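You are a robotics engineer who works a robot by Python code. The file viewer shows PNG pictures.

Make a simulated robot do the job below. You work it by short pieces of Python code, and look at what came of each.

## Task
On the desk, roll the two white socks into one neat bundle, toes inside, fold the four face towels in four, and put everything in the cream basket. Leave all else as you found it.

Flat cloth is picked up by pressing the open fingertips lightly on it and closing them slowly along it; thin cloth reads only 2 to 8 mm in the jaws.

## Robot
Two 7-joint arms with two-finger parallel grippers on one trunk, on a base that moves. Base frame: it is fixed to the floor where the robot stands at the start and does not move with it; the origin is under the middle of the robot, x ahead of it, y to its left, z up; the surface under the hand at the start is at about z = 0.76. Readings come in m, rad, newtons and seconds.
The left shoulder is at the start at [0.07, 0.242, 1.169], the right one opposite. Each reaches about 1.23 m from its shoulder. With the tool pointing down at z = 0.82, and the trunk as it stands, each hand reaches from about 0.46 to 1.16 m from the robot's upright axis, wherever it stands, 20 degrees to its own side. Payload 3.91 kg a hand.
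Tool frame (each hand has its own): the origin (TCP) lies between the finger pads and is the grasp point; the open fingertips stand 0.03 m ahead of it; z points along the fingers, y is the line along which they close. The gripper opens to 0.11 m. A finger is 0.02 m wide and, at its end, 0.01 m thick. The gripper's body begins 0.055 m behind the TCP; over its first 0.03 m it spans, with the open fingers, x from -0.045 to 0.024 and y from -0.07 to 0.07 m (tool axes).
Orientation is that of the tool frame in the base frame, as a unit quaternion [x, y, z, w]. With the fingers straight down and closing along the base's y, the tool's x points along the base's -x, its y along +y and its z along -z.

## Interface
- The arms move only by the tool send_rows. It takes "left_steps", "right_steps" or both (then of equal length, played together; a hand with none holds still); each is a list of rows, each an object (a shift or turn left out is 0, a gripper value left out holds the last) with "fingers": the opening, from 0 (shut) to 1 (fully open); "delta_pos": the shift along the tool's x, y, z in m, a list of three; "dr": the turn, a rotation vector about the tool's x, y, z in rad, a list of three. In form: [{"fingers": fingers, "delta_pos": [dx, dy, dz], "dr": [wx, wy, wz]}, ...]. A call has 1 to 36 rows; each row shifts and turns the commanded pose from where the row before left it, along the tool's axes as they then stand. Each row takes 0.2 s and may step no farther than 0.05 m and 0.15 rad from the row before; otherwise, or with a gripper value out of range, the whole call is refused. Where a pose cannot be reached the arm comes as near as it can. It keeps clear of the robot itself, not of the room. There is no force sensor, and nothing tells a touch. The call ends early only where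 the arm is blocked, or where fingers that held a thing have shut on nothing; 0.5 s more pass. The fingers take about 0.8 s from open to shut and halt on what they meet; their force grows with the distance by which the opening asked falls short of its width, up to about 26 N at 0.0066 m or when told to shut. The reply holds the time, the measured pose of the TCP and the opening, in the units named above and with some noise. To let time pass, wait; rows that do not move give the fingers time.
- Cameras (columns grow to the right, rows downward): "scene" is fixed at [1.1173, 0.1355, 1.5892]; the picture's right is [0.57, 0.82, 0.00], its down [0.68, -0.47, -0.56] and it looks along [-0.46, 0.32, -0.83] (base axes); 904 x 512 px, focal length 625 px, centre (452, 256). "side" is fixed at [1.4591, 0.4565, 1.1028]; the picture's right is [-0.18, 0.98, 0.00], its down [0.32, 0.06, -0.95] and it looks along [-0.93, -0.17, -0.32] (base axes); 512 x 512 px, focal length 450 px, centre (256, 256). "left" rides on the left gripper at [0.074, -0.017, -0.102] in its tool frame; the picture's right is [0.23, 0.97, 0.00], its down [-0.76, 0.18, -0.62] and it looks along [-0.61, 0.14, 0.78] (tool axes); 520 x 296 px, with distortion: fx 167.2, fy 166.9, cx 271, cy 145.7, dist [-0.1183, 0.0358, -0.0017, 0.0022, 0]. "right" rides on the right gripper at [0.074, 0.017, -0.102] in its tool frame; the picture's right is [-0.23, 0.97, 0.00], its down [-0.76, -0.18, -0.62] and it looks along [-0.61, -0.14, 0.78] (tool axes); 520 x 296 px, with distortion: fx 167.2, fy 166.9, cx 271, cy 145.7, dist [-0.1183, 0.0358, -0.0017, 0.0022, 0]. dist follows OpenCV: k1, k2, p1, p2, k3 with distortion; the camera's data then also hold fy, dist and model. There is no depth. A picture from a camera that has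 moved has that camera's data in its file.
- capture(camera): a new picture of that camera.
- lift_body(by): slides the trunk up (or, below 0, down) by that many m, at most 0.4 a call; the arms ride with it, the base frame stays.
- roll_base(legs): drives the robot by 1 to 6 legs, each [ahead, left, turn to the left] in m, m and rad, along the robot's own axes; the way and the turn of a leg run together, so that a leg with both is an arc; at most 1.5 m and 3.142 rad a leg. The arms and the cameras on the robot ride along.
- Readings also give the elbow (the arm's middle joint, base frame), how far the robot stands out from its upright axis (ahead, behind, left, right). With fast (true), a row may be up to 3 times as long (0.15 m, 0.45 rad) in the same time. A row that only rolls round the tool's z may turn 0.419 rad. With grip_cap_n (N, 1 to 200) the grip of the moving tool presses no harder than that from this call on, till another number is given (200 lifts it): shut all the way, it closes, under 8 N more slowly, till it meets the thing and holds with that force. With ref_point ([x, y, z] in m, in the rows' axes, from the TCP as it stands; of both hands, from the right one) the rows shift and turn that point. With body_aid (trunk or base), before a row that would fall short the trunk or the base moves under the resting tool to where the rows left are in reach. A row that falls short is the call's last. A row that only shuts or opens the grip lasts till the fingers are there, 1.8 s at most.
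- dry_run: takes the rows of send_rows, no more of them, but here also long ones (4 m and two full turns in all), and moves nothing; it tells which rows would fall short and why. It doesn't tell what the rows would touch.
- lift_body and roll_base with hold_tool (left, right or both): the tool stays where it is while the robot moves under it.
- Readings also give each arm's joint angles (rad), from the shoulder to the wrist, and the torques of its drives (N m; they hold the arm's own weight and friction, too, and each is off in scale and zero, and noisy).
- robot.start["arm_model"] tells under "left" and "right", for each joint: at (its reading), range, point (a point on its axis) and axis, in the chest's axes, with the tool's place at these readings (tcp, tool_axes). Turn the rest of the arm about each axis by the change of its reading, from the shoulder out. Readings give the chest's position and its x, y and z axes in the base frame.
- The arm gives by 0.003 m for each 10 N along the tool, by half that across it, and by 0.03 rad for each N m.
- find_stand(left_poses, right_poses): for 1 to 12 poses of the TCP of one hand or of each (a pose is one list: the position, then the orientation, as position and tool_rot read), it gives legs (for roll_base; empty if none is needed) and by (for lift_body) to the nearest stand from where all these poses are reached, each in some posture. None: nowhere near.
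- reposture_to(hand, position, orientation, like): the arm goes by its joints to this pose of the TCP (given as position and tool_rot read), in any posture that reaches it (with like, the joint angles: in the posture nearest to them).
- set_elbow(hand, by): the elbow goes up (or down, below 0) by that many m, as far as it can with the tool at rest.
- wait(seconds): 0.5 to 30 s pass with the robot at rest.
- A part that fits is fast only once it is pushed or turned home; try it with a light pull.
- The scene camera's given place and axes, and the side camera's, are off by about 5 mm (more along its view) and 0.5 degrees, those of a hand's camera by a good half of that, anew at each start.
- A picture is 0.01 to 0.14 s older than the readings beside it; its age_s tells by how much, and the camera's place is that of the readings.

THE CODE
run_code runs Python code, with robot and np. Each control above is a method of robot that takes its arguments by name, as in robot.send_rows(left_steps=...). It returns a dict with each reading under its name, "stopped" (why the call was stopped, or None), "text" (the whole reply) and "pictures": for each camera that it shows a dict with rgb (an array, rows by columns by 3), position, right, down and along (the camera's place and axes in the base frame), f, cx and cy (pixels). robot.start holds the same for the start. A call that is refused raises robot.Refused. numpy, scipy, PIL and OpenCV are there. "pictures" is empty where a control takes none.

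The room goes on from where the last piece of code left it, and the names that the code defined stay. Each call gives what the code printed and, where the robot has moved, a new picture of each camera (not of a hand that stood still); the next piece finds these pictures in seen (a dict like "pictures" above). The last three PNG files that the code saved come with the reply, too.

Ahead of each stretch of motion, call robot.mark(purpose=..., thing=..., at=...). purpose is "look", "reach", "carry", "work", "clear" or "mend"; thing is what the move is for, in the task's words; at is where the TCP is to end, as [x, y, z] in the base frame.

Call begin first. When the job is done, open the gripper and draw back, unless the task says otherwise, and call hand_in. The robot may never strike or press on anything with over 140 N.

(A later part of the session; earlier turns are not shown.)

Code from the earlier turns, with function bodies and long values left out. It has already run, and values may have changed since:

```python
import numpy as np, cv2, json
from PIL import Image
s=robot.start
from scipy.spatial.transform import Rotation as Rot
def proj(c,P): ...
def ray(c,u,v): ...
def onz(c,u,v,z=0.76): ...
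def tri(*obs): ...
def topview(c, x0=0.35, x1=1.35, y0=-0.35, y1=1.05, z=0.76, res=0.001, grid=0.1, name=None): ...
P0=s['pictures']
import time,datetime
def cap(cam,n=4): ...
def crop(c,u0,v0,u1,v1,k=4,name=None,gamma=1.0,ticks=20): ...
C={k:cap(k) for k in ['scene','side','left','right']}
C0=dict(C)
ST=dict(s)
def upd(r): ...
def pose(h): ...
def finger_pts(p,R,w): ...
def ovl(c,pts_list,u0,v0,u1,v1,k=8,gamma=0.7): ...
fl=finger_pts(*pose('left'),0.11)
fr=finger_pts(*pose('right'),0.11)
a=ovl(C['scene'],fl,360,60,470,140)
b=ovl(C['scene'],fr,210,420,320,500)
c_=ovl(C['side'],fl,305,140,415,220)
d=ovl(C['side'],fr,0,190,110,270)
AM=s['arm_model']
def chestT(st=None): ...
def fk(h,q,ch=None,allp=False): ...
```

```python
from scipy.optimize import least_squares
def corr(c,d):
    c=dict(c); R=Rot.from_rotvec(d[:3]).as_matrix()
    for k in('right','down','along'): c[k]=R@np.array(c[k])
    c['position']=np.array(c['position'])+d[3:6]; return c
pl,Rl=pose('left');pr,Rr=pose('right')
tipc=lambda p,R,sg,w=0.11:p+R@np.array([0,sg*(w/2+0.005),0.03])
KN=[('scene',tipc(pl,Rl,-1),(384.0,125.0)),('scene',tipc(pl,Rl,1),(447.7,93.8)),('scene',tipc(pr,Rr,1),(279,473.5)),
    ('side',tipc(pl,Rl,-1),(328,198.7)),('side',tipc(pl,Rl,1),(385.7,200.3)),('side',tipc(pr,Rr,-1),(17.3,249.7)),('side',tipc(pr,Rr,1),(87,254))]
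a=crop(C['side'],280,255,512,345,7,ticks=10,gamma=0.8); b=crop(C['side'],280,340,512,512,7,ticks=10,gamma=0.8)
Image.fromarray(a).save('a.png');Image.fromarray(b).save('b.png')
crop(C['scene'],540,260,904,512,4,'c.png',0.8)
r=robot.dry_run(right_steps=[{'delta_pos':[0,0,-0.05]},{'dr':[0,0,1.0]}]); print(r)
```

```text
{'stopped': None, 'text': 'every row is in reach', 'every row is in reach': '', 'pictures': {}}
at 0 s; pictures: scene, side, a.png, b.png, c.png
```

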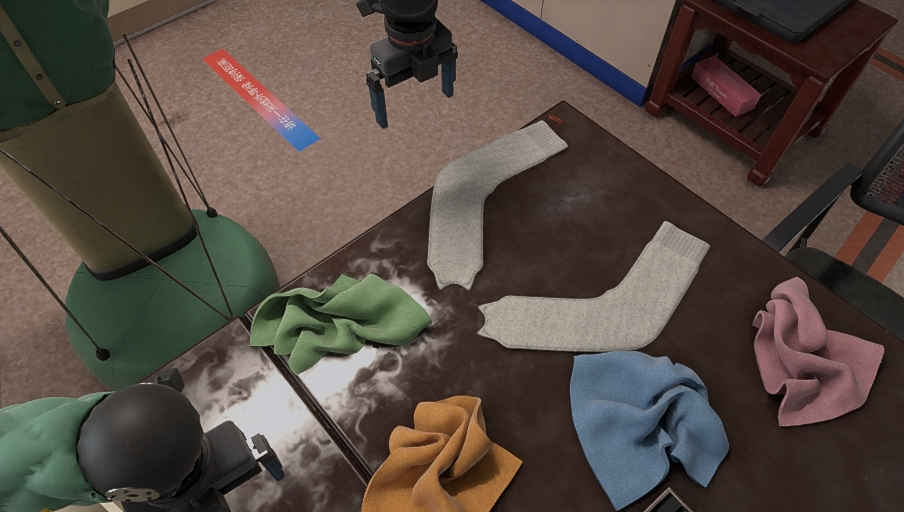

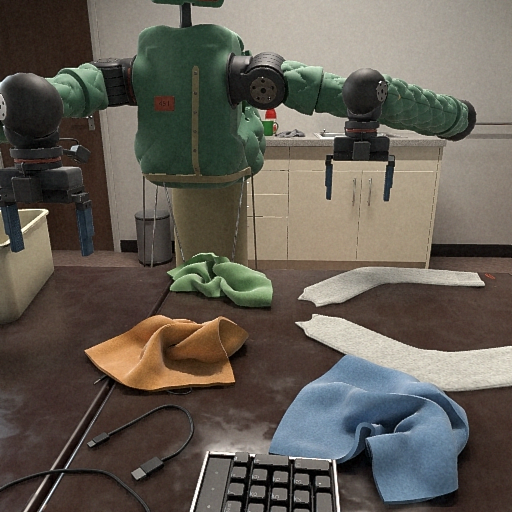

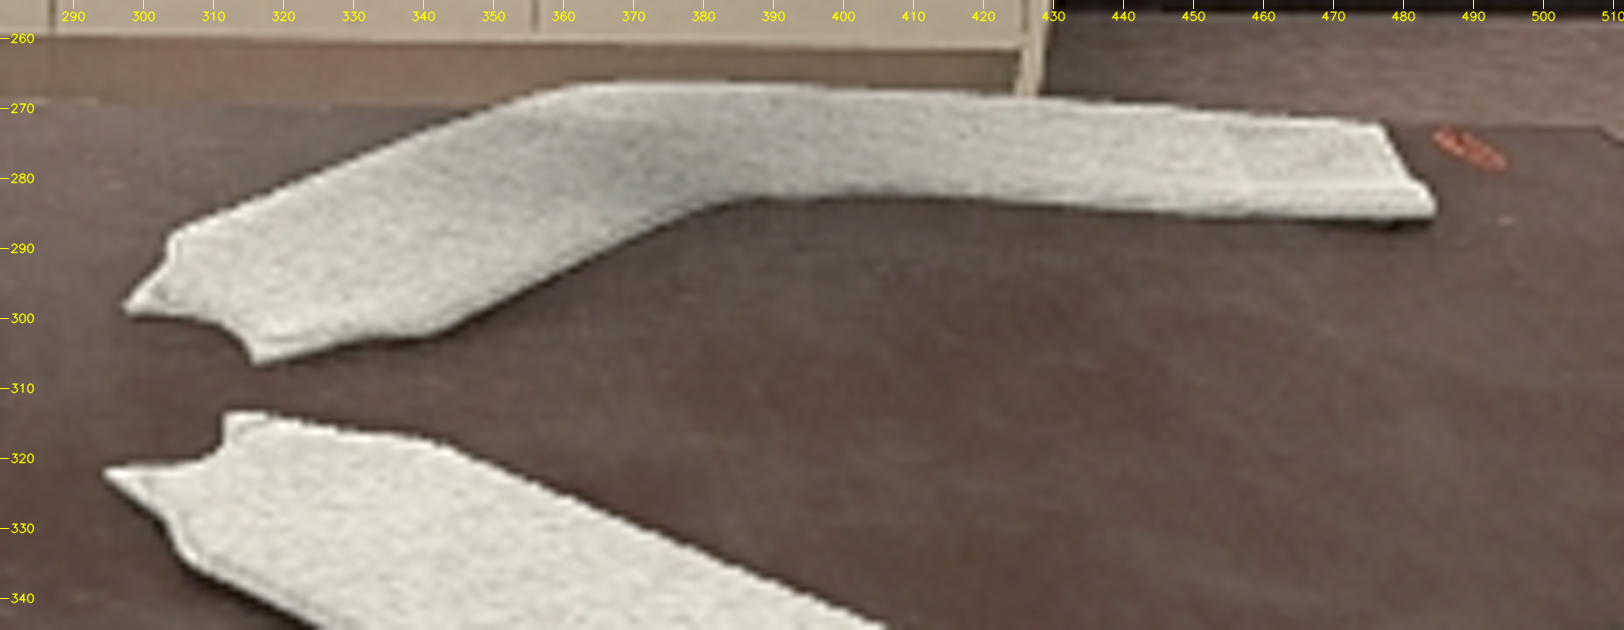

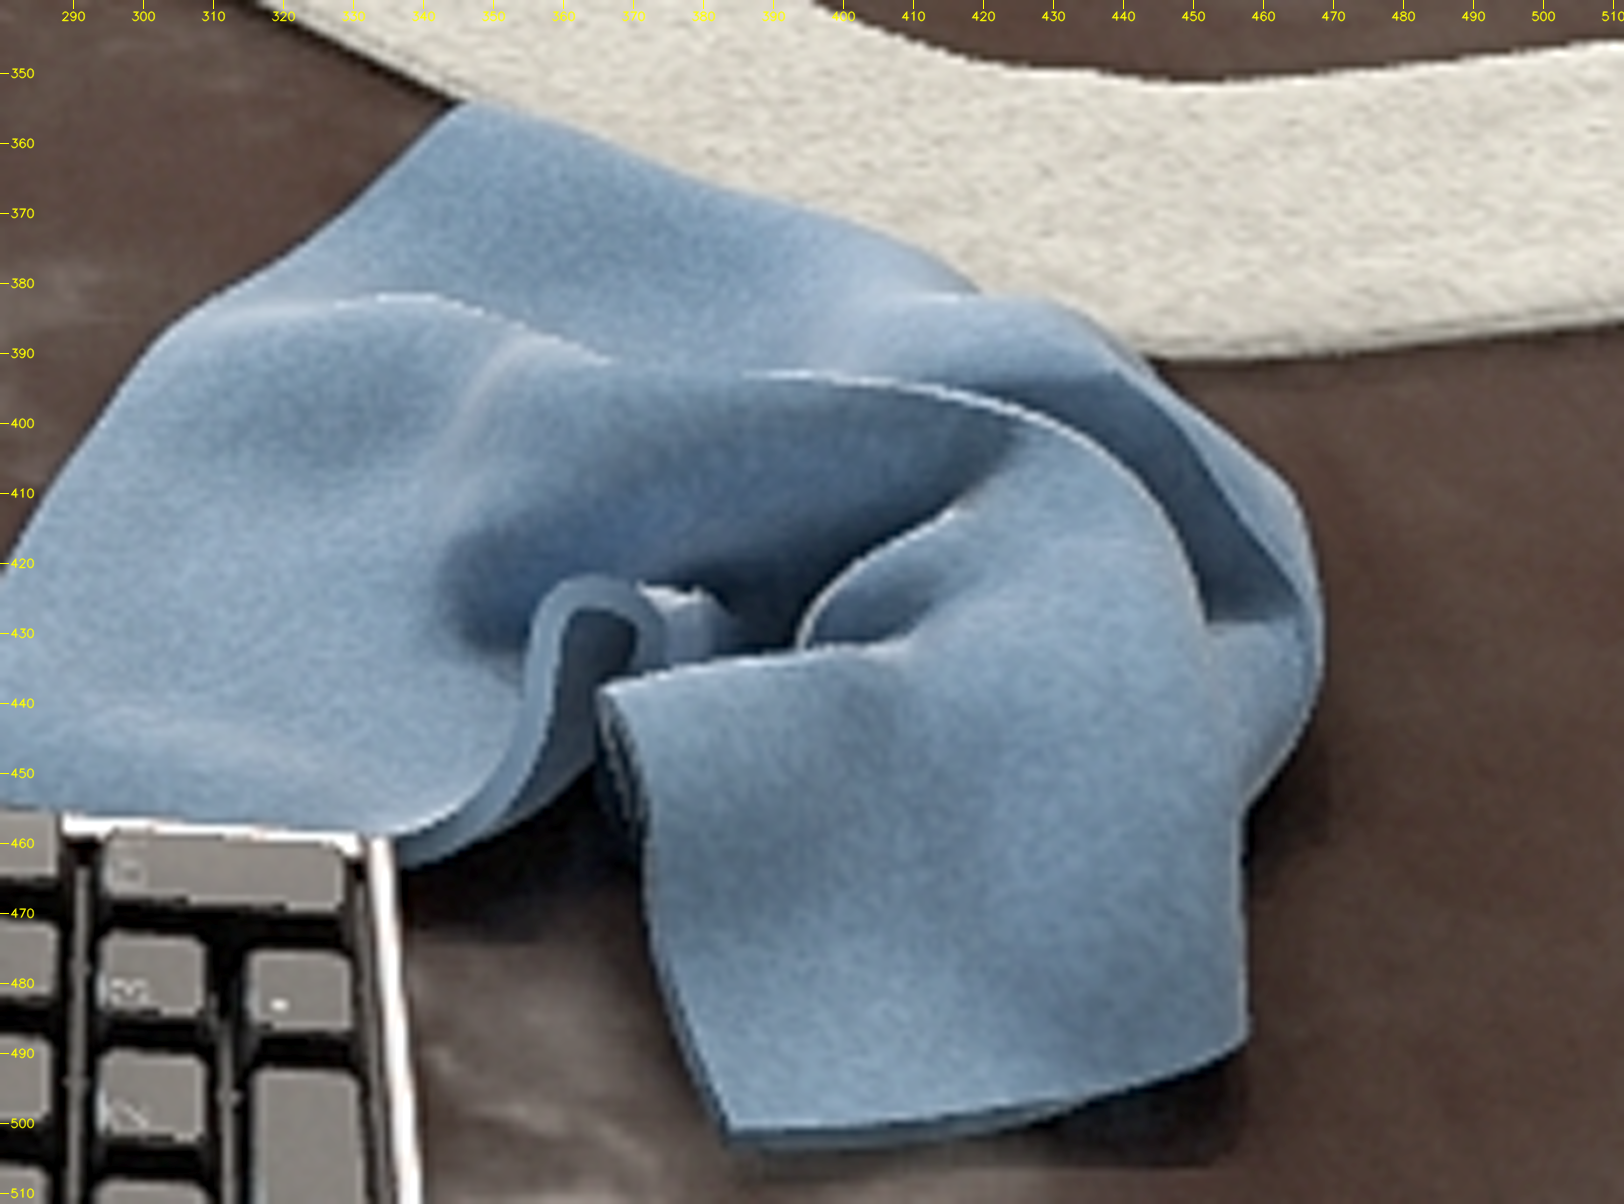

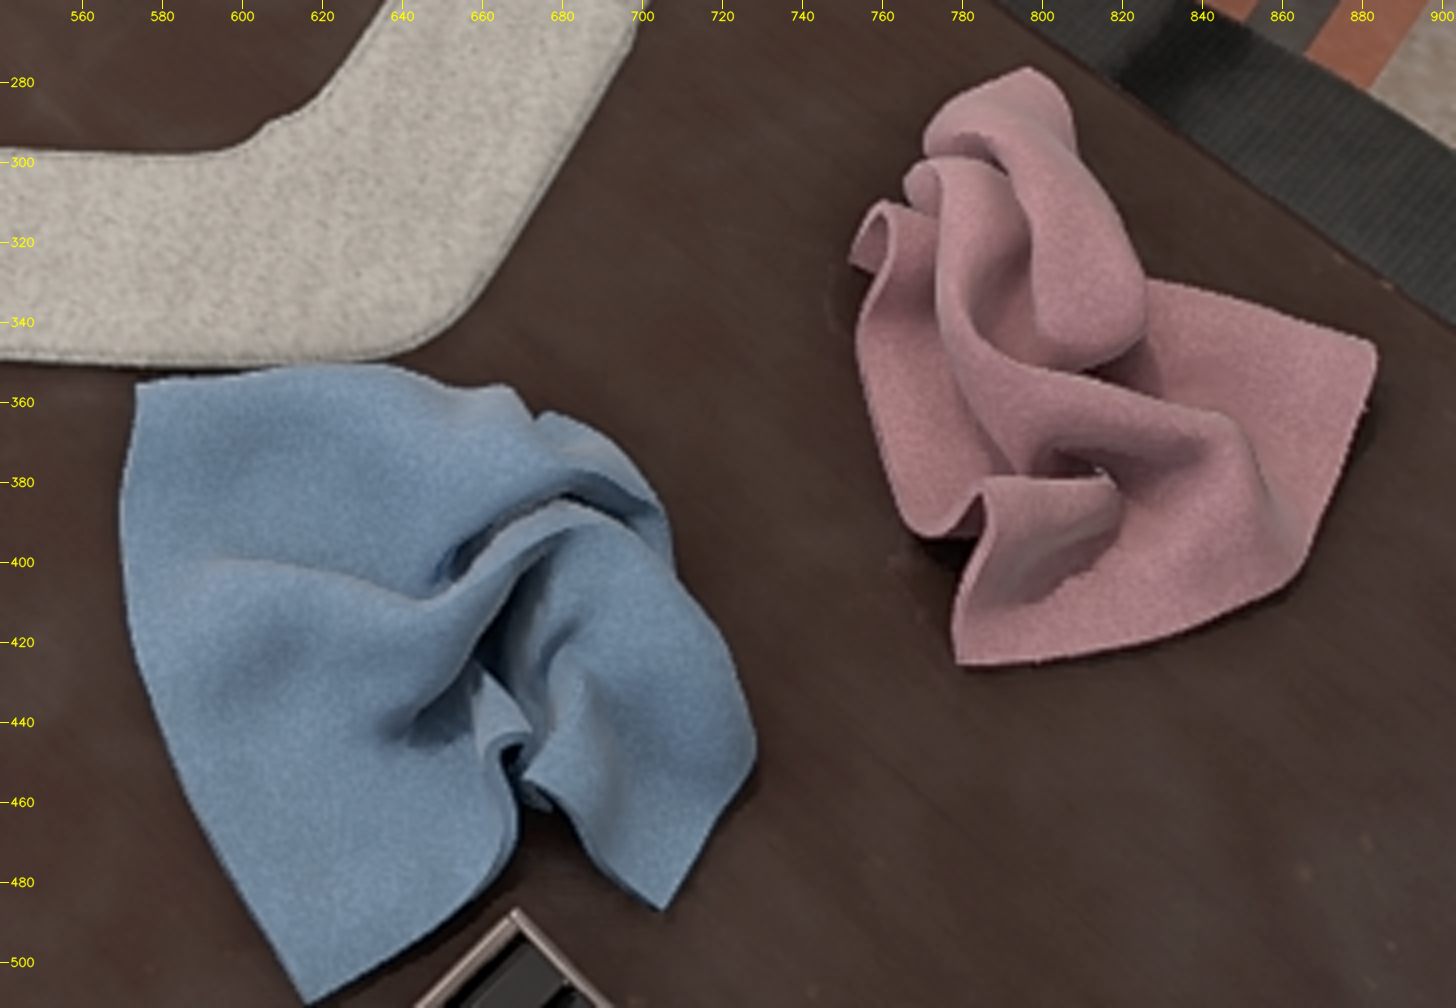

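```python
NP={'clip':dict(scene=(555,118.5),side=(489.5,275.7),left=(401.5,124)),
'Ah1':dict(scene=(440,289),side=(297,298.7)),'Ah2':dict(scene=(468.5,289),side=(316,306)),
'Bh1':dict(scene=(478,307),side=(311.7,313.5)),'Bh2':dict(scene=(476.7,332.5),side=(294.5,322)),
'Aci':dict(scene=(567.5,145.5),side=(484.5,285),left=(372.5,150)),'Aco':dict(scene=(542,119.7),side=(477,272.5),left=(395,118.5)),
'blue':dict(scene=(705,486.5),side=(383.5,501)),'or':dict(scene=(522.5,461.5),side=(234.5,381.5)),
'dc':dict(scene=(563,101),side=(508.5,272.5),left=(428,115)),'kb':dict(scene=(668,487.5),side=(335,458.5))}
cams=['scene','side','left']
def resid(x):
    cc={k:corr(C0[k],x[6*i:6*i+6]) for i,k in enumerate(cams)}
    r=[]
    for i,k in enumerate(cams):
        sc=0.6 if k=='left' else 1
        r+=list(x[6*i:6*i+3]/(0.006*sc))+list(x[6*i+3:6*i+6]/(0.004*sc))
    for k,P,uv in KN: r+=list((proj(cc[k],P)-uv)/0.8)
    for j,(n,o) in enumerate(NP.items()):
        P=x[18+3*j:21+3*j]
        for k,uv in o.items(): r+=list((proj(cc[k],P)-uv)/(1.0))
    return np.array(r)
x0=np.r_[np.zeros(18),np.concatenate([tri(*[(C0[k],*uv) for k,uv in o.items()])[0] for o in NP.values()])]
sol=least_squares(resid,x0); x=sol.x
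print(np.round(x[:18].reshape(3,6),4), np.sqrt(np.mean(sol.fun**2)))
for j,n in enumerate(NP): print(n,np.round(x0[18+3*j:21+3*j],4),np.round(x[18+3*j:21+3*j],4))
CORR={'scene':x[:6],'side':x[6:12]}
def fix(k,c): return corr(c,CORR[k]) if k in CORR else c
C={k:fix(k,c) for k,c in C0.items()}
```

```text
[[ 0.0006 -0.0021 -0.0009 -0.0008  0.0003 -0.001 ]
 [-0.0027 -0.0003 -0.0058  0.0039  0.0008 -0.0003]
 [ 0.0005 -0.0003 -0.0011  0.0009 -0.0001  0.0005]] 0.3833350868687087
clip [0.5081 0.7841 0.7609] [0.51   0.7886 0.7577]
Ah1 [0.6997 0.398  0.7636] [0.6997 0.401  0.7609]
Ah2 [0.7243 0.4341 0.7632] [0.7243 0.4372 0.7604]
Bh1 [0.7583 0.428  0.7641] [0.7585 0.4309 0.7612]
Bh2 [0.7913 0.402  0.7623] [0.7916 0.4046 0.7596]
Aci [0.5784 0.7548 0.7671] [0.5808 0.7584 0.7644]
Aco [0.4996 0.7603 0.7632] [0.5015 0.7646 0.76  ]
blue [1.1337 0.5138 0.7666] [1.135  0.5161 0.7628]
or [0.9777 0.3421 0.7654] [0.9784 0.3438 0.7632]
dc [0.4776 0.8299 0.7584] [0.4792 0.835  0.7547]
kb [1.1078 0.4689 0.7822] [1.1089 0.4711 0.7791]
at 0 s; pictures: none, as the robot has not moved
```

```python
ZT=0.758
def nrm(v): v=np.asarray(v,float); return v/np.linalg.norm(v)
def Rzy(z,y):
    z=nrm(z); y=np.asarray(y,float); y=nrm(y-(y@z)*z); return np.c_[np.cross(y,z),y,z]
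def dirv(az,el=0):
    a,e=np.radians([az,el]); return np.array([np.cos(a)*np.cos(e),np.sin(a)*np.cos(e),np.sin(e)])
def Rdown(az): return Rzy([0,0,-1],dirv(az))   # az = azimuth of tool +y
def rot(axis,deg): return Rot.from_rotvec(nrm(axis)*np.radians(deg)).as_matrix()
TOFF={}
for h in('left','right'):
    P,Rt=fk(h,s[h+'_joint angles'],chestT(s)); TOFF[h]=Rt.T@(np.array(s[h+'_position'])-P)
def fk2(h,q,ch=None):
    P,Rt,pts,axs=fk(h,q,ch,True); return P+Rt@TOFF[h],Rt,pts,axs
LIM=np.array(AM['left']['range'])
def ik(h,p,R,q0,ch=None,it=60,elz=None,w=None):
    q=np.array(q0,float)
    for i in range(it):
        P,Rt,pts,axs=fk2(h,q,ch)
        e=np.r_[p-P,0.3*Rot.from_matrix(R@Rt.T).as_rotvec()]
        J=np.vstack([np.cross(axs,P-pts).T,0.3*axs.T])
        if elz is not None:
            Je=np.r_[np.cross(axs[:3],pts[3]-pts[:3])[:,2],0,0,0,0]
            J=np.vstack([J,0.2*Je]); e=np.r_[e,0.2*(elz-pts[3][2])]
        if np.linalg.norm(e)<2e-5: break
        act=np.ones(7,bool)
        for _ in range(3):
            Ja=J*act
            dq=Ja.T@np.linalg.solve(Ja@Ja.T+1e-5*np.eye(len(e)),e)
            bad=((q+dq<LIM[:,0])&(dq<0)&(q<=LIM[:,0]+1e-6))|((q+dq>LIM[:,1])&(dq>0)&(q>=LIM[:,1]-1e-6))
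            if not bad.any(): break
            act&=~bad
        m=np.abs(dq).max()
        if m>0.25: dq*=0.25/m
        q=np.clip(q+dq,LIM[:,0],LIM[:,1])
    P,Rt,pts,axs=fk2(h,q,ch)
    return q,np.linalg.norm(p-P)+0.3*Rot.from_matrix(R@Rt.T).magnitude(),pts[3]
def slerp(R0,R1,t): return Rot.from_rotvec(t*Rot.from_matrix(R1@R0.T).as_rotvec()).as_matrix()@R0
def simpath(h,poses,q,ch=None,verbose=True):
    p0,R0=fk2(h,q,ch)[:2]
    for p,R in poses:
        p=np.array(p,float);worst=0
        for t in np.linspace(0,1,9)[1:]:
            q,e,el=ik(h,p0+(p-p0)*t,slerp(R0,R,t),q,ch);worst=max(worst,e)
        p0,R0=p,R
        if verbose: print(h,np.round(p,2),np.round(q,2),'err %.3f'%worst,'elbow',np.round(el,2))
    return q
cp,cR=chestT(s)
for bx,by in((0.05,0.55),):
  ch=(cp+[bx,by,0],cR)
  for sg in(1,-1):
    azc=23 if sg>0 else 23-180
    print('closing az',azc)
    q=simpath('right',[([0.69,0.47,0.79],Rdown(azc)),([0.77,0.49,0.80],rot([0,1,0],-40)@Rdown(azc))],s['right_joint angles'],ch)
    Rm=Rzy(dirv(-37,-20),dirv(53-180)); print('x axis',np.round(Rm[:,0],2))
    q=simpath('right',[([0.80,0.45,0.78],Rm)],q,ch)
    simpath('left',[([0.57,0.745,0.79],Rdown(azc)),([0.81,0.77,0.80],rot([0,1,0],-40)@Rdown(azc))],s['left_joint angles'],ch)
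```

```text
closing az 23
right [0.69 0.47 0.79] [ 1.02  0.65 -1.28  2.02  1.15 -1.7   2.45] err 0.000 elbow [0.51 0.01 0.94]
right [0.77 0.49 0.8 ] [ 1.02  0.64 -1.4   2.07  0.42 -1.49  2.56] err 0.000 elbow [0.51 0.01 0.94]
x axis [ 0.27 -0.21  0.94]
right [0.8  0.45 0.78] [ 0.01 -0.4   0.02  2.06 -0.43 -0.8   3.  ] err 0.210 elbow [0.16 0.52 0.67]
left [0.57 0.74 0.79] [-1.12  2.47  0.58  2.33  1.34 -0.83  0.4 ] err 0.000 elbow [0.53 1.11 1.33]
left [0.81 0.77 0.8 ] [-1.15  2.56  0.52  2.06  0.5  -0.8   0.91] err 0.000 elbow [0.55 1.08 1.33]
closing az -157
right [0.69 0.47 0.79] [ 1.24  0.69 -1.54  2.01  1.27 -1.51 -0.65] err 0.000 elbow [ 0.54 -0.01  1.03]
right [0.77 0.49 0.8 ] [ 1.24  0.67 -1.63  2.07  0.51 -1.4  -0.44] err 0.000 elbow [ 0.54 -0.    1.02]
x axis [ 0.27 -0.21  0.94]
right [0.8  0.45 0.78] [ 1.43  0.42 -2.04  1.89  0.32 -1.94 -0.88] err 0.000 elbow [0.62 0.12 1.08]
left [0.57 0.74 0.79] [-1.    2.57  0.42  2.21  1.84 -0.6   3.  ] err 0.096 elbow [0.53 1.07 1.39]
left [0.81 0.77 0.8 ] [-1.07  2.57  0.49  1.84  1.51 -0.4   3.  ] err 0.176 elbow [0.54 1.07 1.36]
at 0 s; pictures: none, as the robot has not moved
```

```python
from scipy.interpolate import PchipInterpolator, CubicHermiteSpline
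from scipy.spatial import cKDTree
CMD={};WID={'left':0.11,'right':0.11}
def sync(hs=('left','right')):
    for h in hs: CMD[h]=pose(h)
sync()
def tipof(h,cmd=False):
    p,R=CMD[h] if cmd else pose(h); return p+0.03*R[:,2]
def _spl(t,Y):
    Y=np.asarray(Y,float)
    if len(t)==2: d=np.zeros_like(Y); d[:]=0.5*(Y[1]-Y[0])/(t[1]-t[0])
    else:
        d=PchipInterpolator(t,Y,axis=0).derivative()(t)
        d[0]=0.5*(Y[1]-Y[0])/(t[1]-t[0]); d[-1]=0.5*(Y[-1]-Y[-2])/(t[-1]-t[-2])
    return CubicHermiteSpline(t,Y,d,axis=0)
def sample(h,wps,scale):
    # wps: (rows, tip position or None, R or None, width or None)
    p,R=CMD[h]; T=[0];Ps=[p+0.03*R[:,2]];Rs=[R];W=[WID[h]]
    for n,pp,RR,w in wps:
        T.append(T[-1]+n);Ps.append(Ps[-1] if pp is None else np.array(pp,float));Rs.append(Rs[-1] if RR is None else RR);W.append(W[-1] if w is None else w)
    T=np.array(T,float)*scale; N=int(np.ceil(T[-1]-1e-6)); T*=N/T[-1]
    ang=np.r_[0,np.cumsum([Rot.from_matrix(Rs[i+1]@Rs[i].T).magnitude() for i in range(len(Rs)-1)])]
    fp=_spl(T,Ps); fa=_spl(T,ang); out=[]
    for k in range(1,N+1):
        i=min(np.searchsorted(T,k-1e-9)-1,len(T)-2); da=ang[i+1]-ang[i]
        u=np.clip((fa(k)-ang[i])/da,0,1) if da>1e-9 else 1
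        Rk=slerp(Rs[i],Rs[i+1],u); out.append((fp(k)-0.03*Rk[:,2],Rk,float(np.interp(k,T,W))))
    return out
def torows(h,S):
    p,R=CMD[h];rows=[];worst=0
    for pk,Rk,w in S:
        dp=R.T@(pk-p);dr=Rot.from_matrix(R.T@Rk).as_rotvec()
        worst=max(worst,np.linalg.norm(dp)/0.049,np.linalg.norm(dr)/0.147)
        rows.append({'fingers':float(np.clip(w/0.11,0,1)),'delta_pos':[float(a) for a in dp],'dr':[float(a) for a in dr]});p,R=pk,Rk
    return rows,worst
def plan(left=None,right=None):
    H={h:w for h,w in(('left',left),('right',right)) if w}
    tot=max(sum(x[0] for x in w) for w in H.values())
    for h in H:
        d=tot-sum(x[0] for x in H[h])
        if d>1e-6: H[h]=list(H[h])+[(d,None,None,None)]
    sc=1.0
    for _ in range(60):
        S={h:sample(h,w,sc) for h,w in H.items()};RW={h:torows(h,S[h]) for h in H}
        if max(v[1] for v in RW.values())<=1: break
        sc*=1.05
    return S,{h:v[0] for h,v in RW.items()}
def show(r=None):
    for h in('left','right'):
        p,R=pose(h);pc,Rc=CMD[h]
        print(h,'tip',np.round(tipof(h),4),'err mm',np.round((p-pc)*1000,1),'rad %.3f'%Rot.from_matrix(R@Rc.T).magnitude(),'w',ST[h+'_grip_width'],'q',np.round(ST[h+'_joint angles'],2),'elb',np.round(ST[h+'_elbow'],2),'tq',np.round(ST[h+'_joint torques'],1))
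def dry(left=None,right=None):
    S,RW=plan(left,right);N=len(next(iter(RW.values())))
    if N<=36: kw={h+'_steps':v for h,v in RW.items()}
    else:
        idx=np.unique(np.round(np.linspace(0,N-1,36)).astype(int)); kw={h+'_steps':torows(h,[S[h][i] for i in idx])[0] for h in S}
    t=robot.dry_run(**kw)['text']; print('dry',N,'rows:',t); return t.startswith('every row is in reach')
def go(left=None,right=None,check=True,quiet=False,**kw):
    if check and not dry(left,right): raise RuntimeError('not in reach')
    S,RW=plan(left,right);N=len(next(iter(RW.values())))
    nch=int(np.ceil(N/36));edges=np.round(np.linspace(0,N,nch+1)).astype(int)
    for a,b in zip(edges[:-1],edges[1:]):
        r=upd(robot.send_rows(**{h+'_steps':v[a:b] for h,v in RW.items()},**kw))
        for h in S: CMD[h]=S[h][b-1][:2];WID[h]=S[h][b-1][2]
        if r['stopped']:
            print('STOPPED',r['stopped']);show();sync(list(S));raise RuntimeError('stopped')
    if not quiet: show()
    return r
def look(cams=('scene','side'),n=2):
    for k in cams: C[k]=fix(k,cap(k,n))
# sock outlines
def outline(c,mask,z):
    cs,_=cv2.findContours(mask.astype(np.uint8),cv2.RETR_EXTERNAL,cv2.CHAIN_APPROX_NONE)
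    cs=max(cs,key=len)[:,0]; return np.array([onz(c,u,v,z)[:2] for u,v in cs])
im=C['scene']['rgb'].astype(int);m=(im.min(2)>75)&(np.abs(im[...,0]-im[...,1])<14)&(im[...,2]<im[...,1]+4)
m=cv2.morphologyEx(m.astype(np.uint8),cv2.MORPH_OPEN,np.ones((3,3)));n,lab=cv2.connectedComponents(m)
OA=outline(C['scene'],lab==lab[240,455],0.762);OB=outline(C['scene'],lab==lab[320,560],0.762)
def mir(x,P): 
    a=x[0];M=np.array([[np.cos(a),np.sin(a)],[np.sin(a),-np.cos(a)]]);return (P-[0.6,0.57])@M.T+x[1:]
tB=cKDTree(OB)
sm=least_squares(lambda x:tB.query(mir(x,OA))[0],[np.radians(198),0.86,0.6],loss='soft_l1',f_scale=0.003);print(sm.x,np.degrees(sm.x[0]/2),np.mean(sm.fun));MIR=sm.x
def tv(c,box,res=0.0005,z=0.762,pts=(),polys=(),name='a.png',grid=0.05,gamma=0.8):
    x0,x1,y0,y1=box; c=dict(c);c['rgb']=(255*(c['rgb']/255.)**gamma).astype(np.uint8)
    im=topview(c,x0,x1,y0,y1,z,res,grid)
    px=lambda P:(int(round((y1-P[1])/res)),int(round((x1-P[0])/res)))
    for pl in polys: cv2.polylines(im,[np.array([px(p) for p in pl])],True,(255,0,0),1)
    for p in pts: cv2.circle(im,px(p),4,(255,0,0),-1)
    if name: Image.fromarray(im).save(name)
    return im
MR=np.array([0.668,0.455]);ML=np.array([0.541,0.735])
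tv(C['scene'],(0.45,1.0,0.33,0.88),pts=[MR,ML,mir(MIR,MR),mir(MIR,ML)],polys=[mir(MIR,OA)]);print(mir(MIR,MR),mir(MIR,ML))
```

```text
[3.43338103 0.83940997 0.59504631] 98.35912126893224 0.0011756032587027618
[0.80736579 0.465346  ] [0.84845129 0.77004418]
at 0 s; pictures: a.png
```

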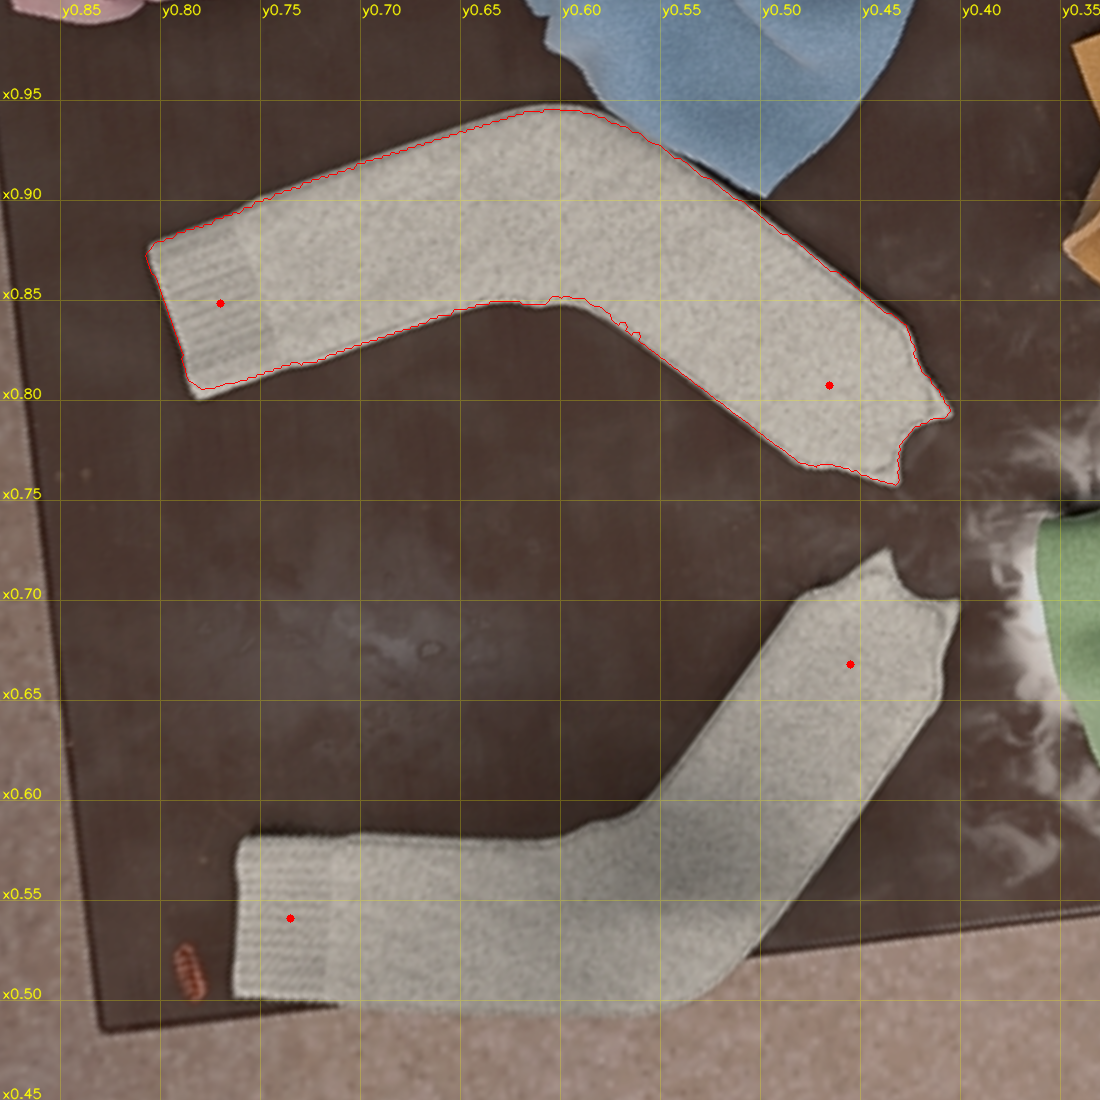

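```python
robot.mark(purpose='reach',thing='white sock',at=[0.856,0.574,0.912])
r=upd(robot.roll_base(legs=[[0.0,0.55,0.0]]));print(r['text']);sync();show()
```

```text
time: 4.1
left_position: [0.4756, 1.0587, 0.937]
left_tool_rot: [-0.004, 1.0, 0.0, -0.002]
left_grip_width: 0.11
left_joint angles: [-0.429, 1.351, 0.457, 2.328, 1.433, -1.719, 0.654]
left_joint torques: [11.56, 34.76, 15.02, 1.23, -0.07, -0.1, 0.35]
left_elbow: [0.05, 1.323, 1.063]
right_position: [0.8546, 0.5791, 0.912]
right_tool_rot: [-0.004, 1.0, -0.001, -0.001]
right_grip_width: 0.11
right_joint angles: [1.325, 0.353, -1.319, 1.464, 1.318, -1.702, 1.066]
right_joint torques: [53.05, 2.14, 12.29, 2.8, 0.53, 0.1, 0.07]
right_elbow: [0.578, 0.157, 1.052]
trunk travel left (down, up): [-0.614, 0.326]
robot x, y, heading: [-0.0045, 0.5494, 0.009]
stands out: [0.92, 0.27, 0.87, 0.48]
chest position: [0.0076, 0.5525, 1.1686]
chest axes: [[0.9999, 0.0078, -0.008], [-0.0078, 1.0, -0.0031], [0.008, 0.0031, 1.0]]
left tip [0.4755 1.0587 0.907 ] err mm [0. 0. 0.] rad 0.000 w 0.11 q [-0.43  1.35  0.46  2.33  1.43 -1.72  0.65] elb [0.05 1.32 1.06] tq [11.6 34.8 15.   1.2 -0.1 -0.1  0.4]
right tip [0.8545 0.579  0.882 ] err mm [0. 0. 0.] rad 0.000 w 0.11 q [ 1.32  0.35 -1.32  1.46  1.32 -1.7   1.07] elb [0.58 0.16 1.05] tq [53.   2.1 12.3  2.8  0.5  0.1  0.1]
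at 4 s; pictures: scene, right, left, side
```

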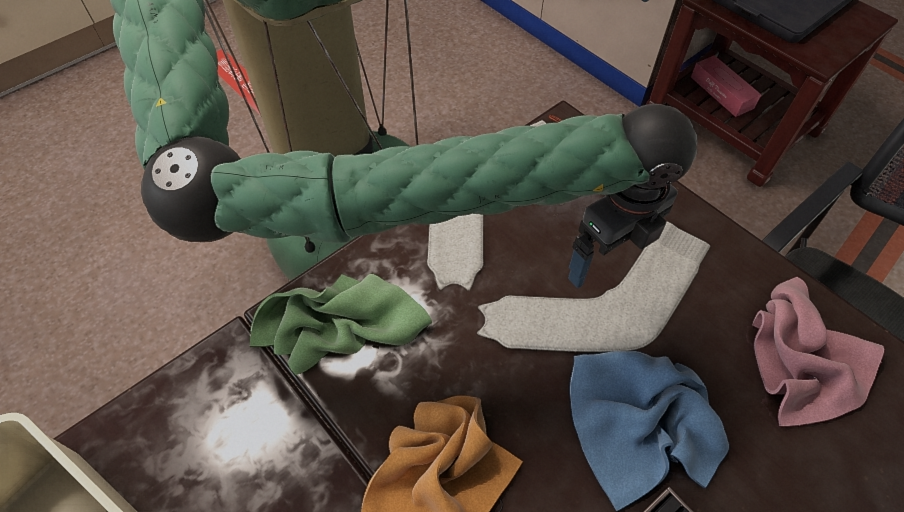

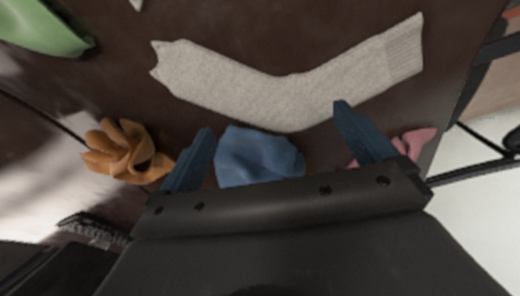

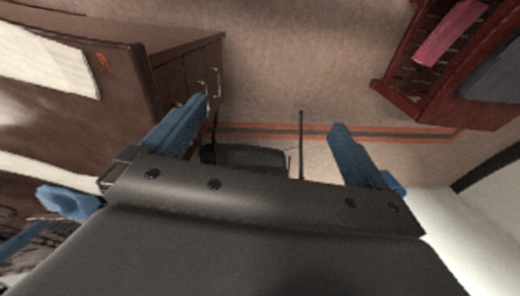

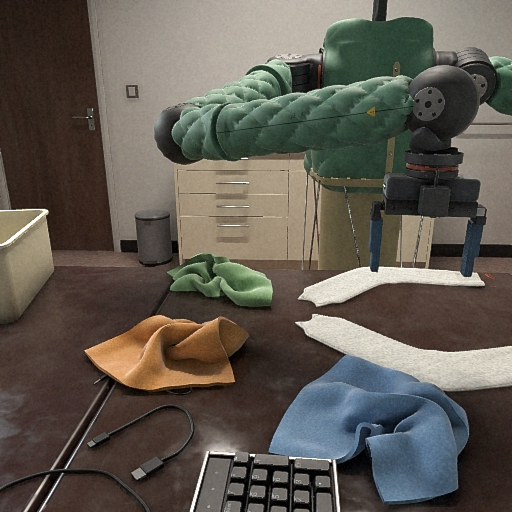

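```python
look(('right','scene'),3); CR1=dict(C)
u=dirv(24)
MR=np.array([0.668,0.455]);ML=np.array([0.541,0.728])
gR=np.r_[MR,0]+0.03*u; gL=np.r_[ML,0]+0.03*u
Z=lambda p,z:np.array([p[0],p[1],z])
robot.mark(purpose='reach',thing='white sock',at=list(Z(gR,0.79)))
go(left=[(10,Z(gL,0.82),Rdown(24),0.06),(4,Z(gL,0.7615),None,None)],
   right=[(10,Z(gR,0.82),Rdown(24-180),0.06),(4,Z(gR,0.7615),None,None)])
```

```text
dry 27 rows: every row is in reach
left tip [0.569  0.7409 0.7621] err mm [0.5 0.7 0.6] rad 0.002 w 0.0601 q [-1.15  2.5   0.63  2.22  1.42 -0.84  0.32] elb [0.48 1.1  1.33] tq [38.3  6.1 10.7 -1.5 -0.  -0.1  0.3]
right tip [0.6946 0.4671 0.7625] err mm [-0.8 -0.   1. ] rad 0.009 w 0.0599 q [ 1.24  0.66 -1.51  1.91  1.27 -1.52 -0.73] elb [0.5  0.   1.03] tq [41.6  7.8 10.5  3.5  0.2  0.2 -0.1]
at 10 s; pictures: scene, right, left, side
```

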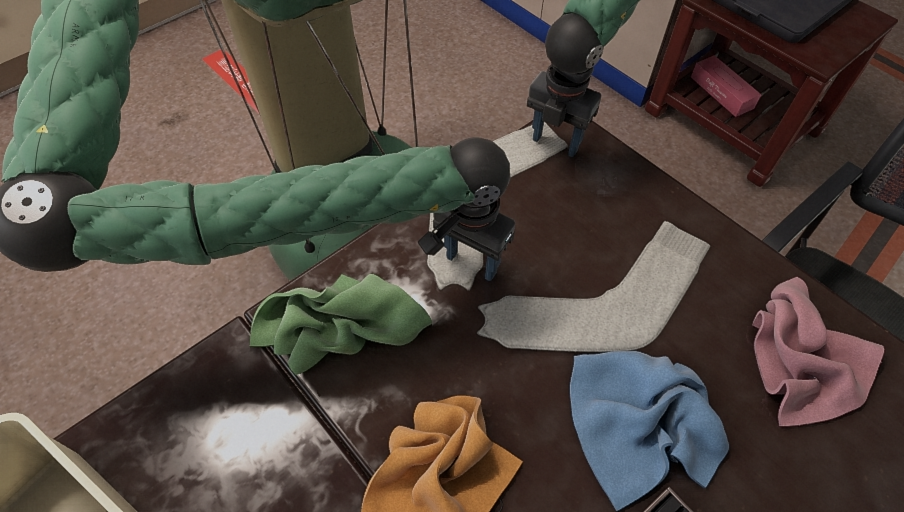

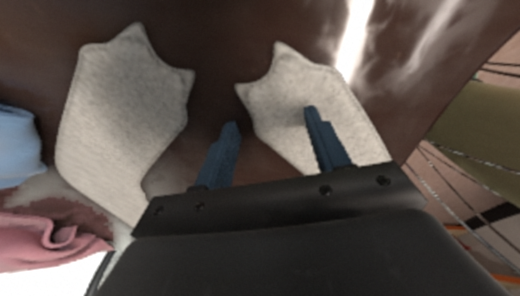

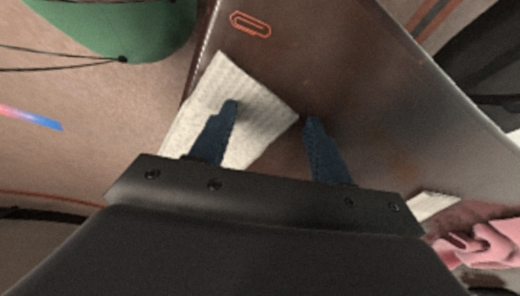

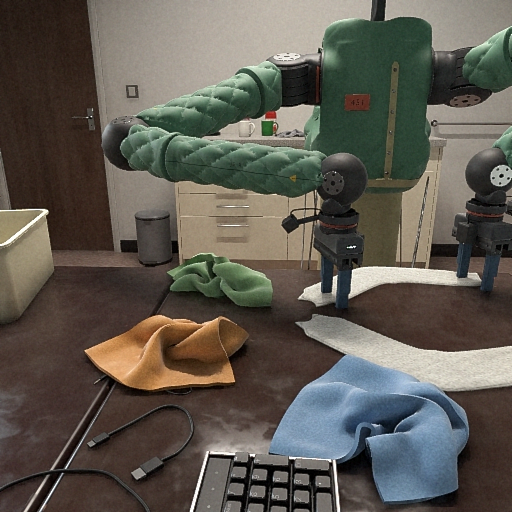

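```python
look(('left','right','side'),3)
a=crop(C['left'],160,0,360,170,5,ticks=10);b=crop(C['right'],120,0,360,170,5,ticks=10)
Image.fromarray(np.hstack([a,b[:,:900]])).save('a.png')
crop(C['side'],290,240,512,330,8,'b.png',ticks=10,gamma=0.8)
print(tri((C['left'],250,24.5),(C0['left'],401.5,124),(C['scene'],555,118.5)))
print(tri((C['left'],250,24.5),(C0['left'],401.5,124)))
```

```text
(array([0.51038755, 0.78977983, 0.75583554]), array([0.0024, 0.0016, 0.001 ]))
(array([0.51090596, 0.79029238, 0.75465022]), array([0.0019, 0.0019]))
at 10 s; pictures: a.png, b.png
```

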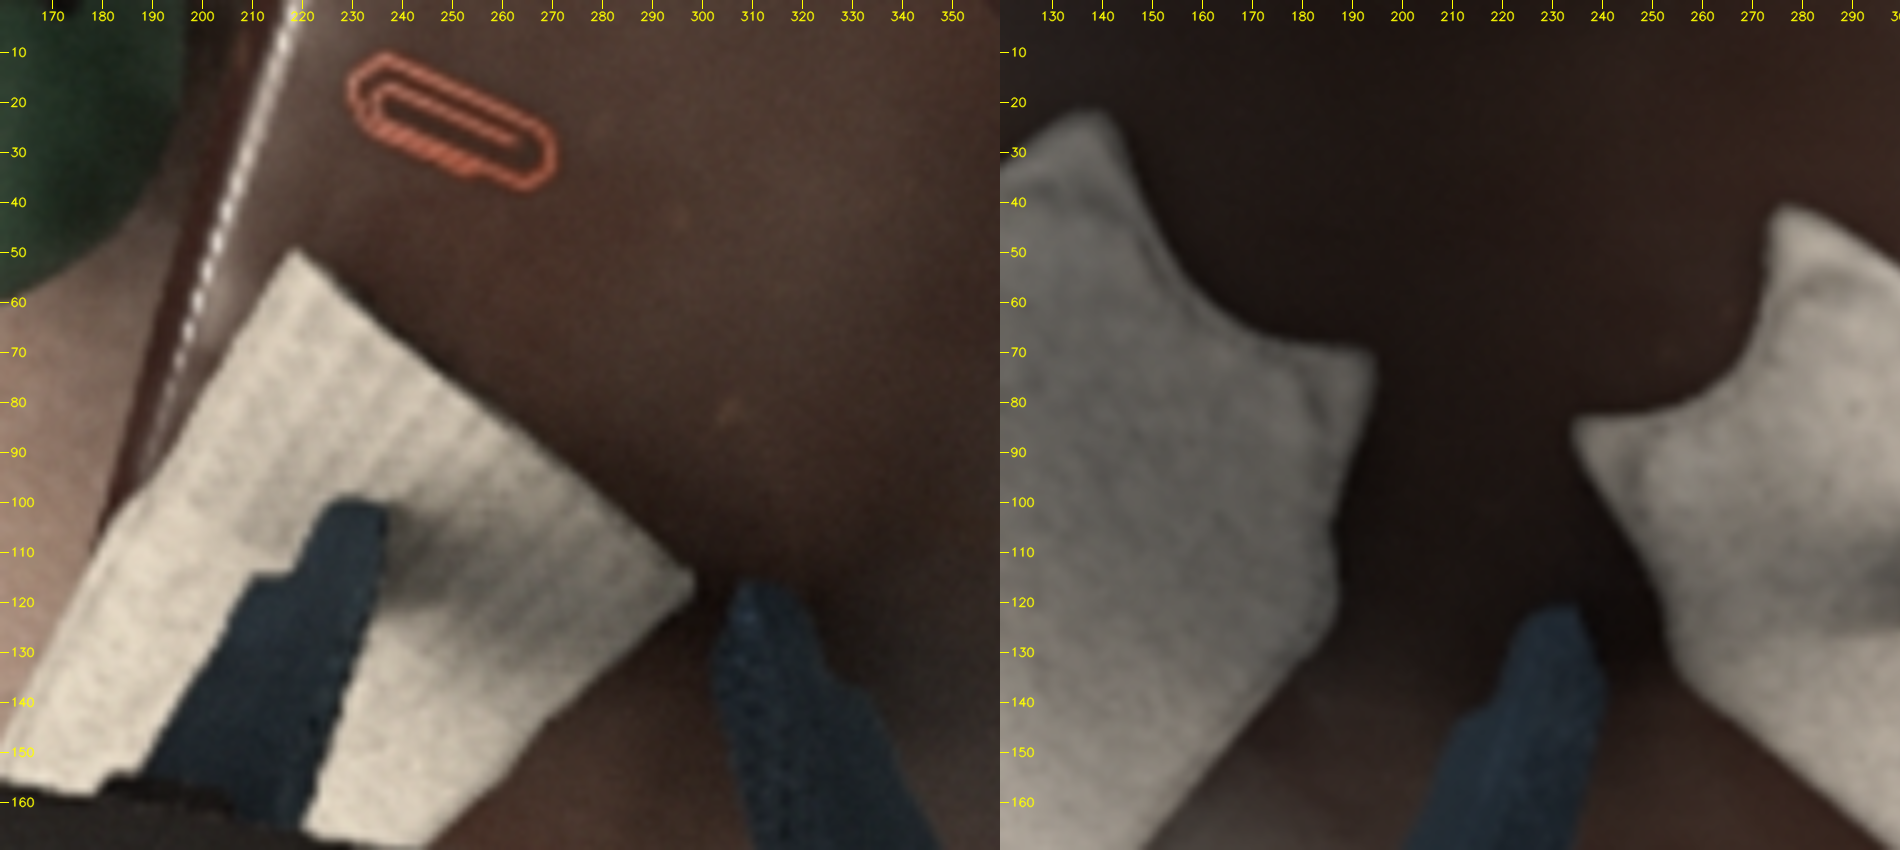

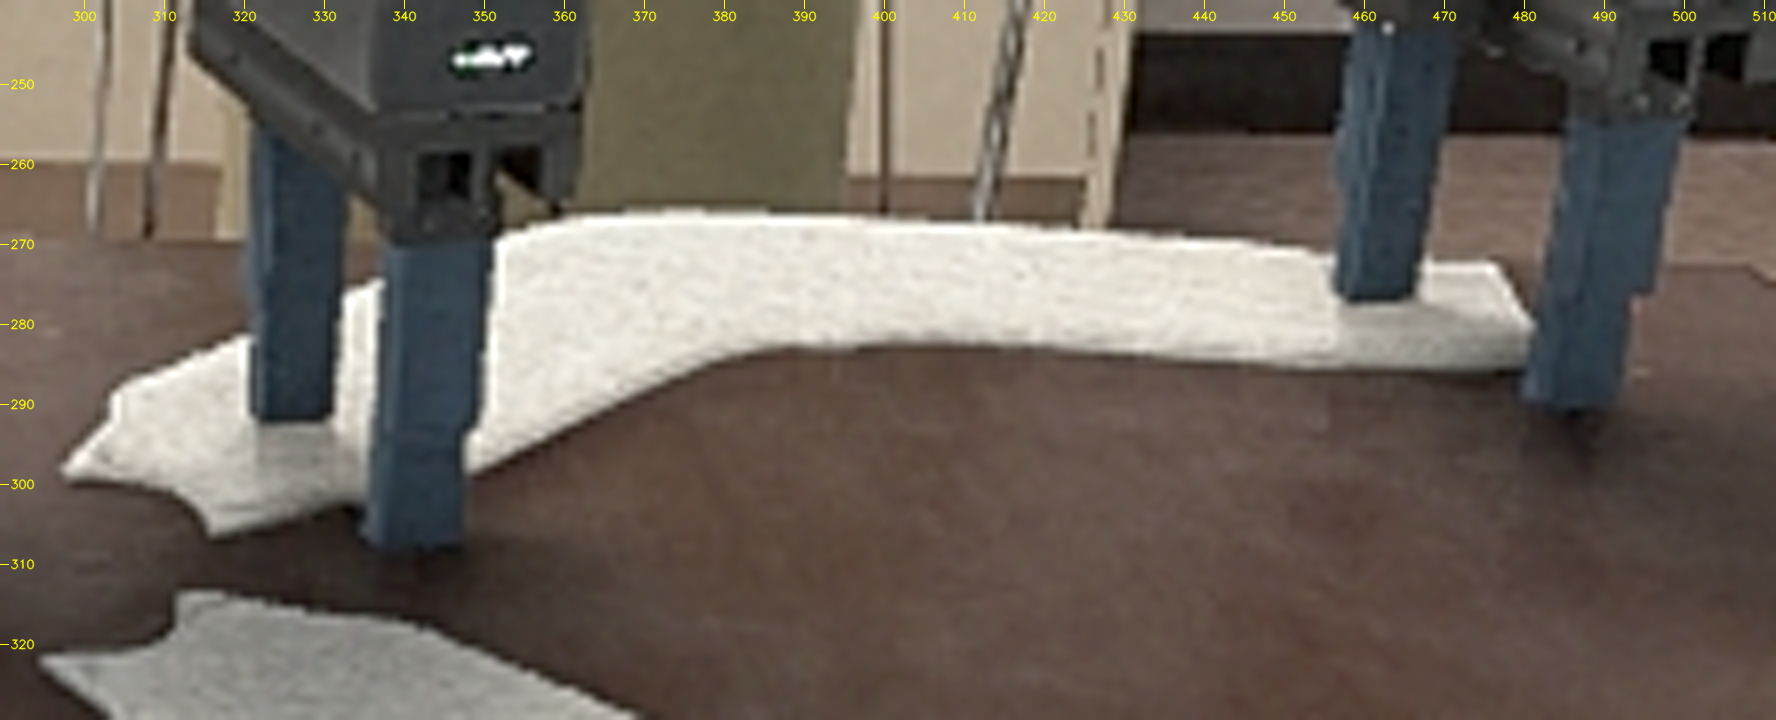

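```python
go(left=[(2,Z(gL,0.7575),None,None)],right=[(2,Z(gR,0.7575),None,None)])
```

```text
dry 2 rows: every row is in reach
left tip [0.5689 0.7409 0.7612] err mm [0.6 0.8 3.7] rad 0.006 w 0.0602 q [-1.15  2.5   0.63  2.22  1.44 -0.83  0.3 ] elb [0.48 1.1  1.32] tq [33.4  7.1  8.9 -0.3 -0.6  0.3  0.6]
right tip [0.6949 0.4672 0.7617] err mm [-0.4  0.2  4.2] rad 0.010 w 0.0601 q [ 1.24  0.66 -1.51  1.91  1.27 -1.52 -0.73] elb [0.5  0.01 1.03] tq [37.6  9.1  7.6  0.2  0.   0.2 -0.1]
at 11 s; pictures: scene, side
```

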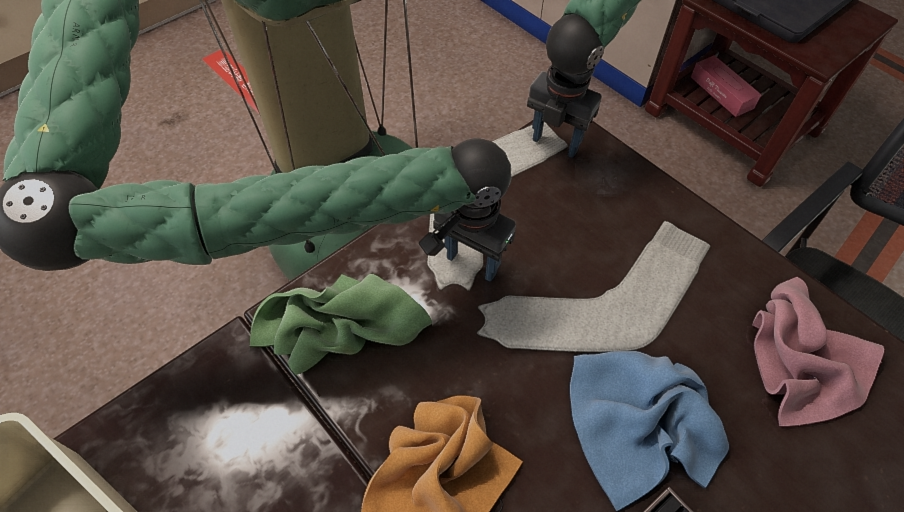

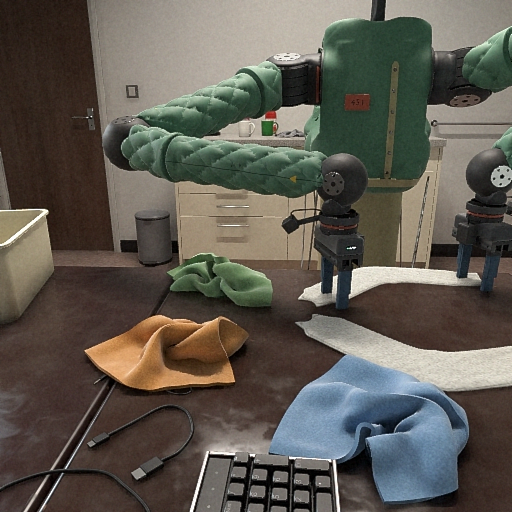

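```python
K=np.array([0,0,1.])
def edge_wps(M,u,R0,ws,ns,th=5,zc=0.7600,wend=0.010):
    # cloth finger's inner face stays at M; free finger sweeps along -u
    R=rot(np.cross(K,u),th)@R0; out=[]
    for n,w in zip(ns,ws):
        we=max(w,wend); c=np.r_[M,0]+u*we/2; c[2]=zc-we/2*np.sin(np.radians(th)); out.append((n,c,R,w))
    return out
ws=[0.052,0.03,0.010,0.0,0.0];ns=[2,3,3,2,2]
go(left=edge_wps(ML,u,Rdown(24),ws,ns),right=edge_wps(MR,u,Rdown(-156),ws,ns))
```

```text
dry 12 rows: every row is in reach
STOPPED stopped in row 8 (right hand): the held thing left the tool; the commanded pose is now the measured one
left tip [0.5463 0.7304 0.7614] err mm [0.7 0.5 1.8] rad 0.004 w 0.0095 q [-1.15  2.5   0.63  2.23  1.53 -0.8   0.26] elb [0.48 1.1  1.33] tq [36.9  4.4 11.7  0.5 -0.  -0.   0.4]
right tip [0.6725 0.4577 0.7619] err mm [-0.2  0.7  2.3] rad 0.006 w 0.009 q [ 1.24  0.67 -1.52  1.92  1.33 -1.57 -0.72] elb [0.5  0.   1.03] tq [41.4  9.2 10.9  3.6  0.6  0.1  0.1]
Traceback (most recent call last):
  File "code13", line 10, in <module>
    go(left=edge_wps(ML,u,Rdown(24),ws,ns),right=edge_wps(MR,u,Rdown(-156),ws,ns))
    ~~^^^^^^^^^^^^^^^^^^^^^^^^^^^^^^^^^^^^^^^^^^^^^^^^^^^^^^^^^^^^^^^^^^^^^^^^^^^^
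  File "code8", line 67, in go
    print('STOPPED',r['stopped']);show();sync(list(S));raise RuntimeError('stopped')
                                                       ^^^^^^^^^^^^^^^^^^^^^^^^^^^^^
RuntimeError: stopped
at 13 s; pictures: scene, right, left, side
```

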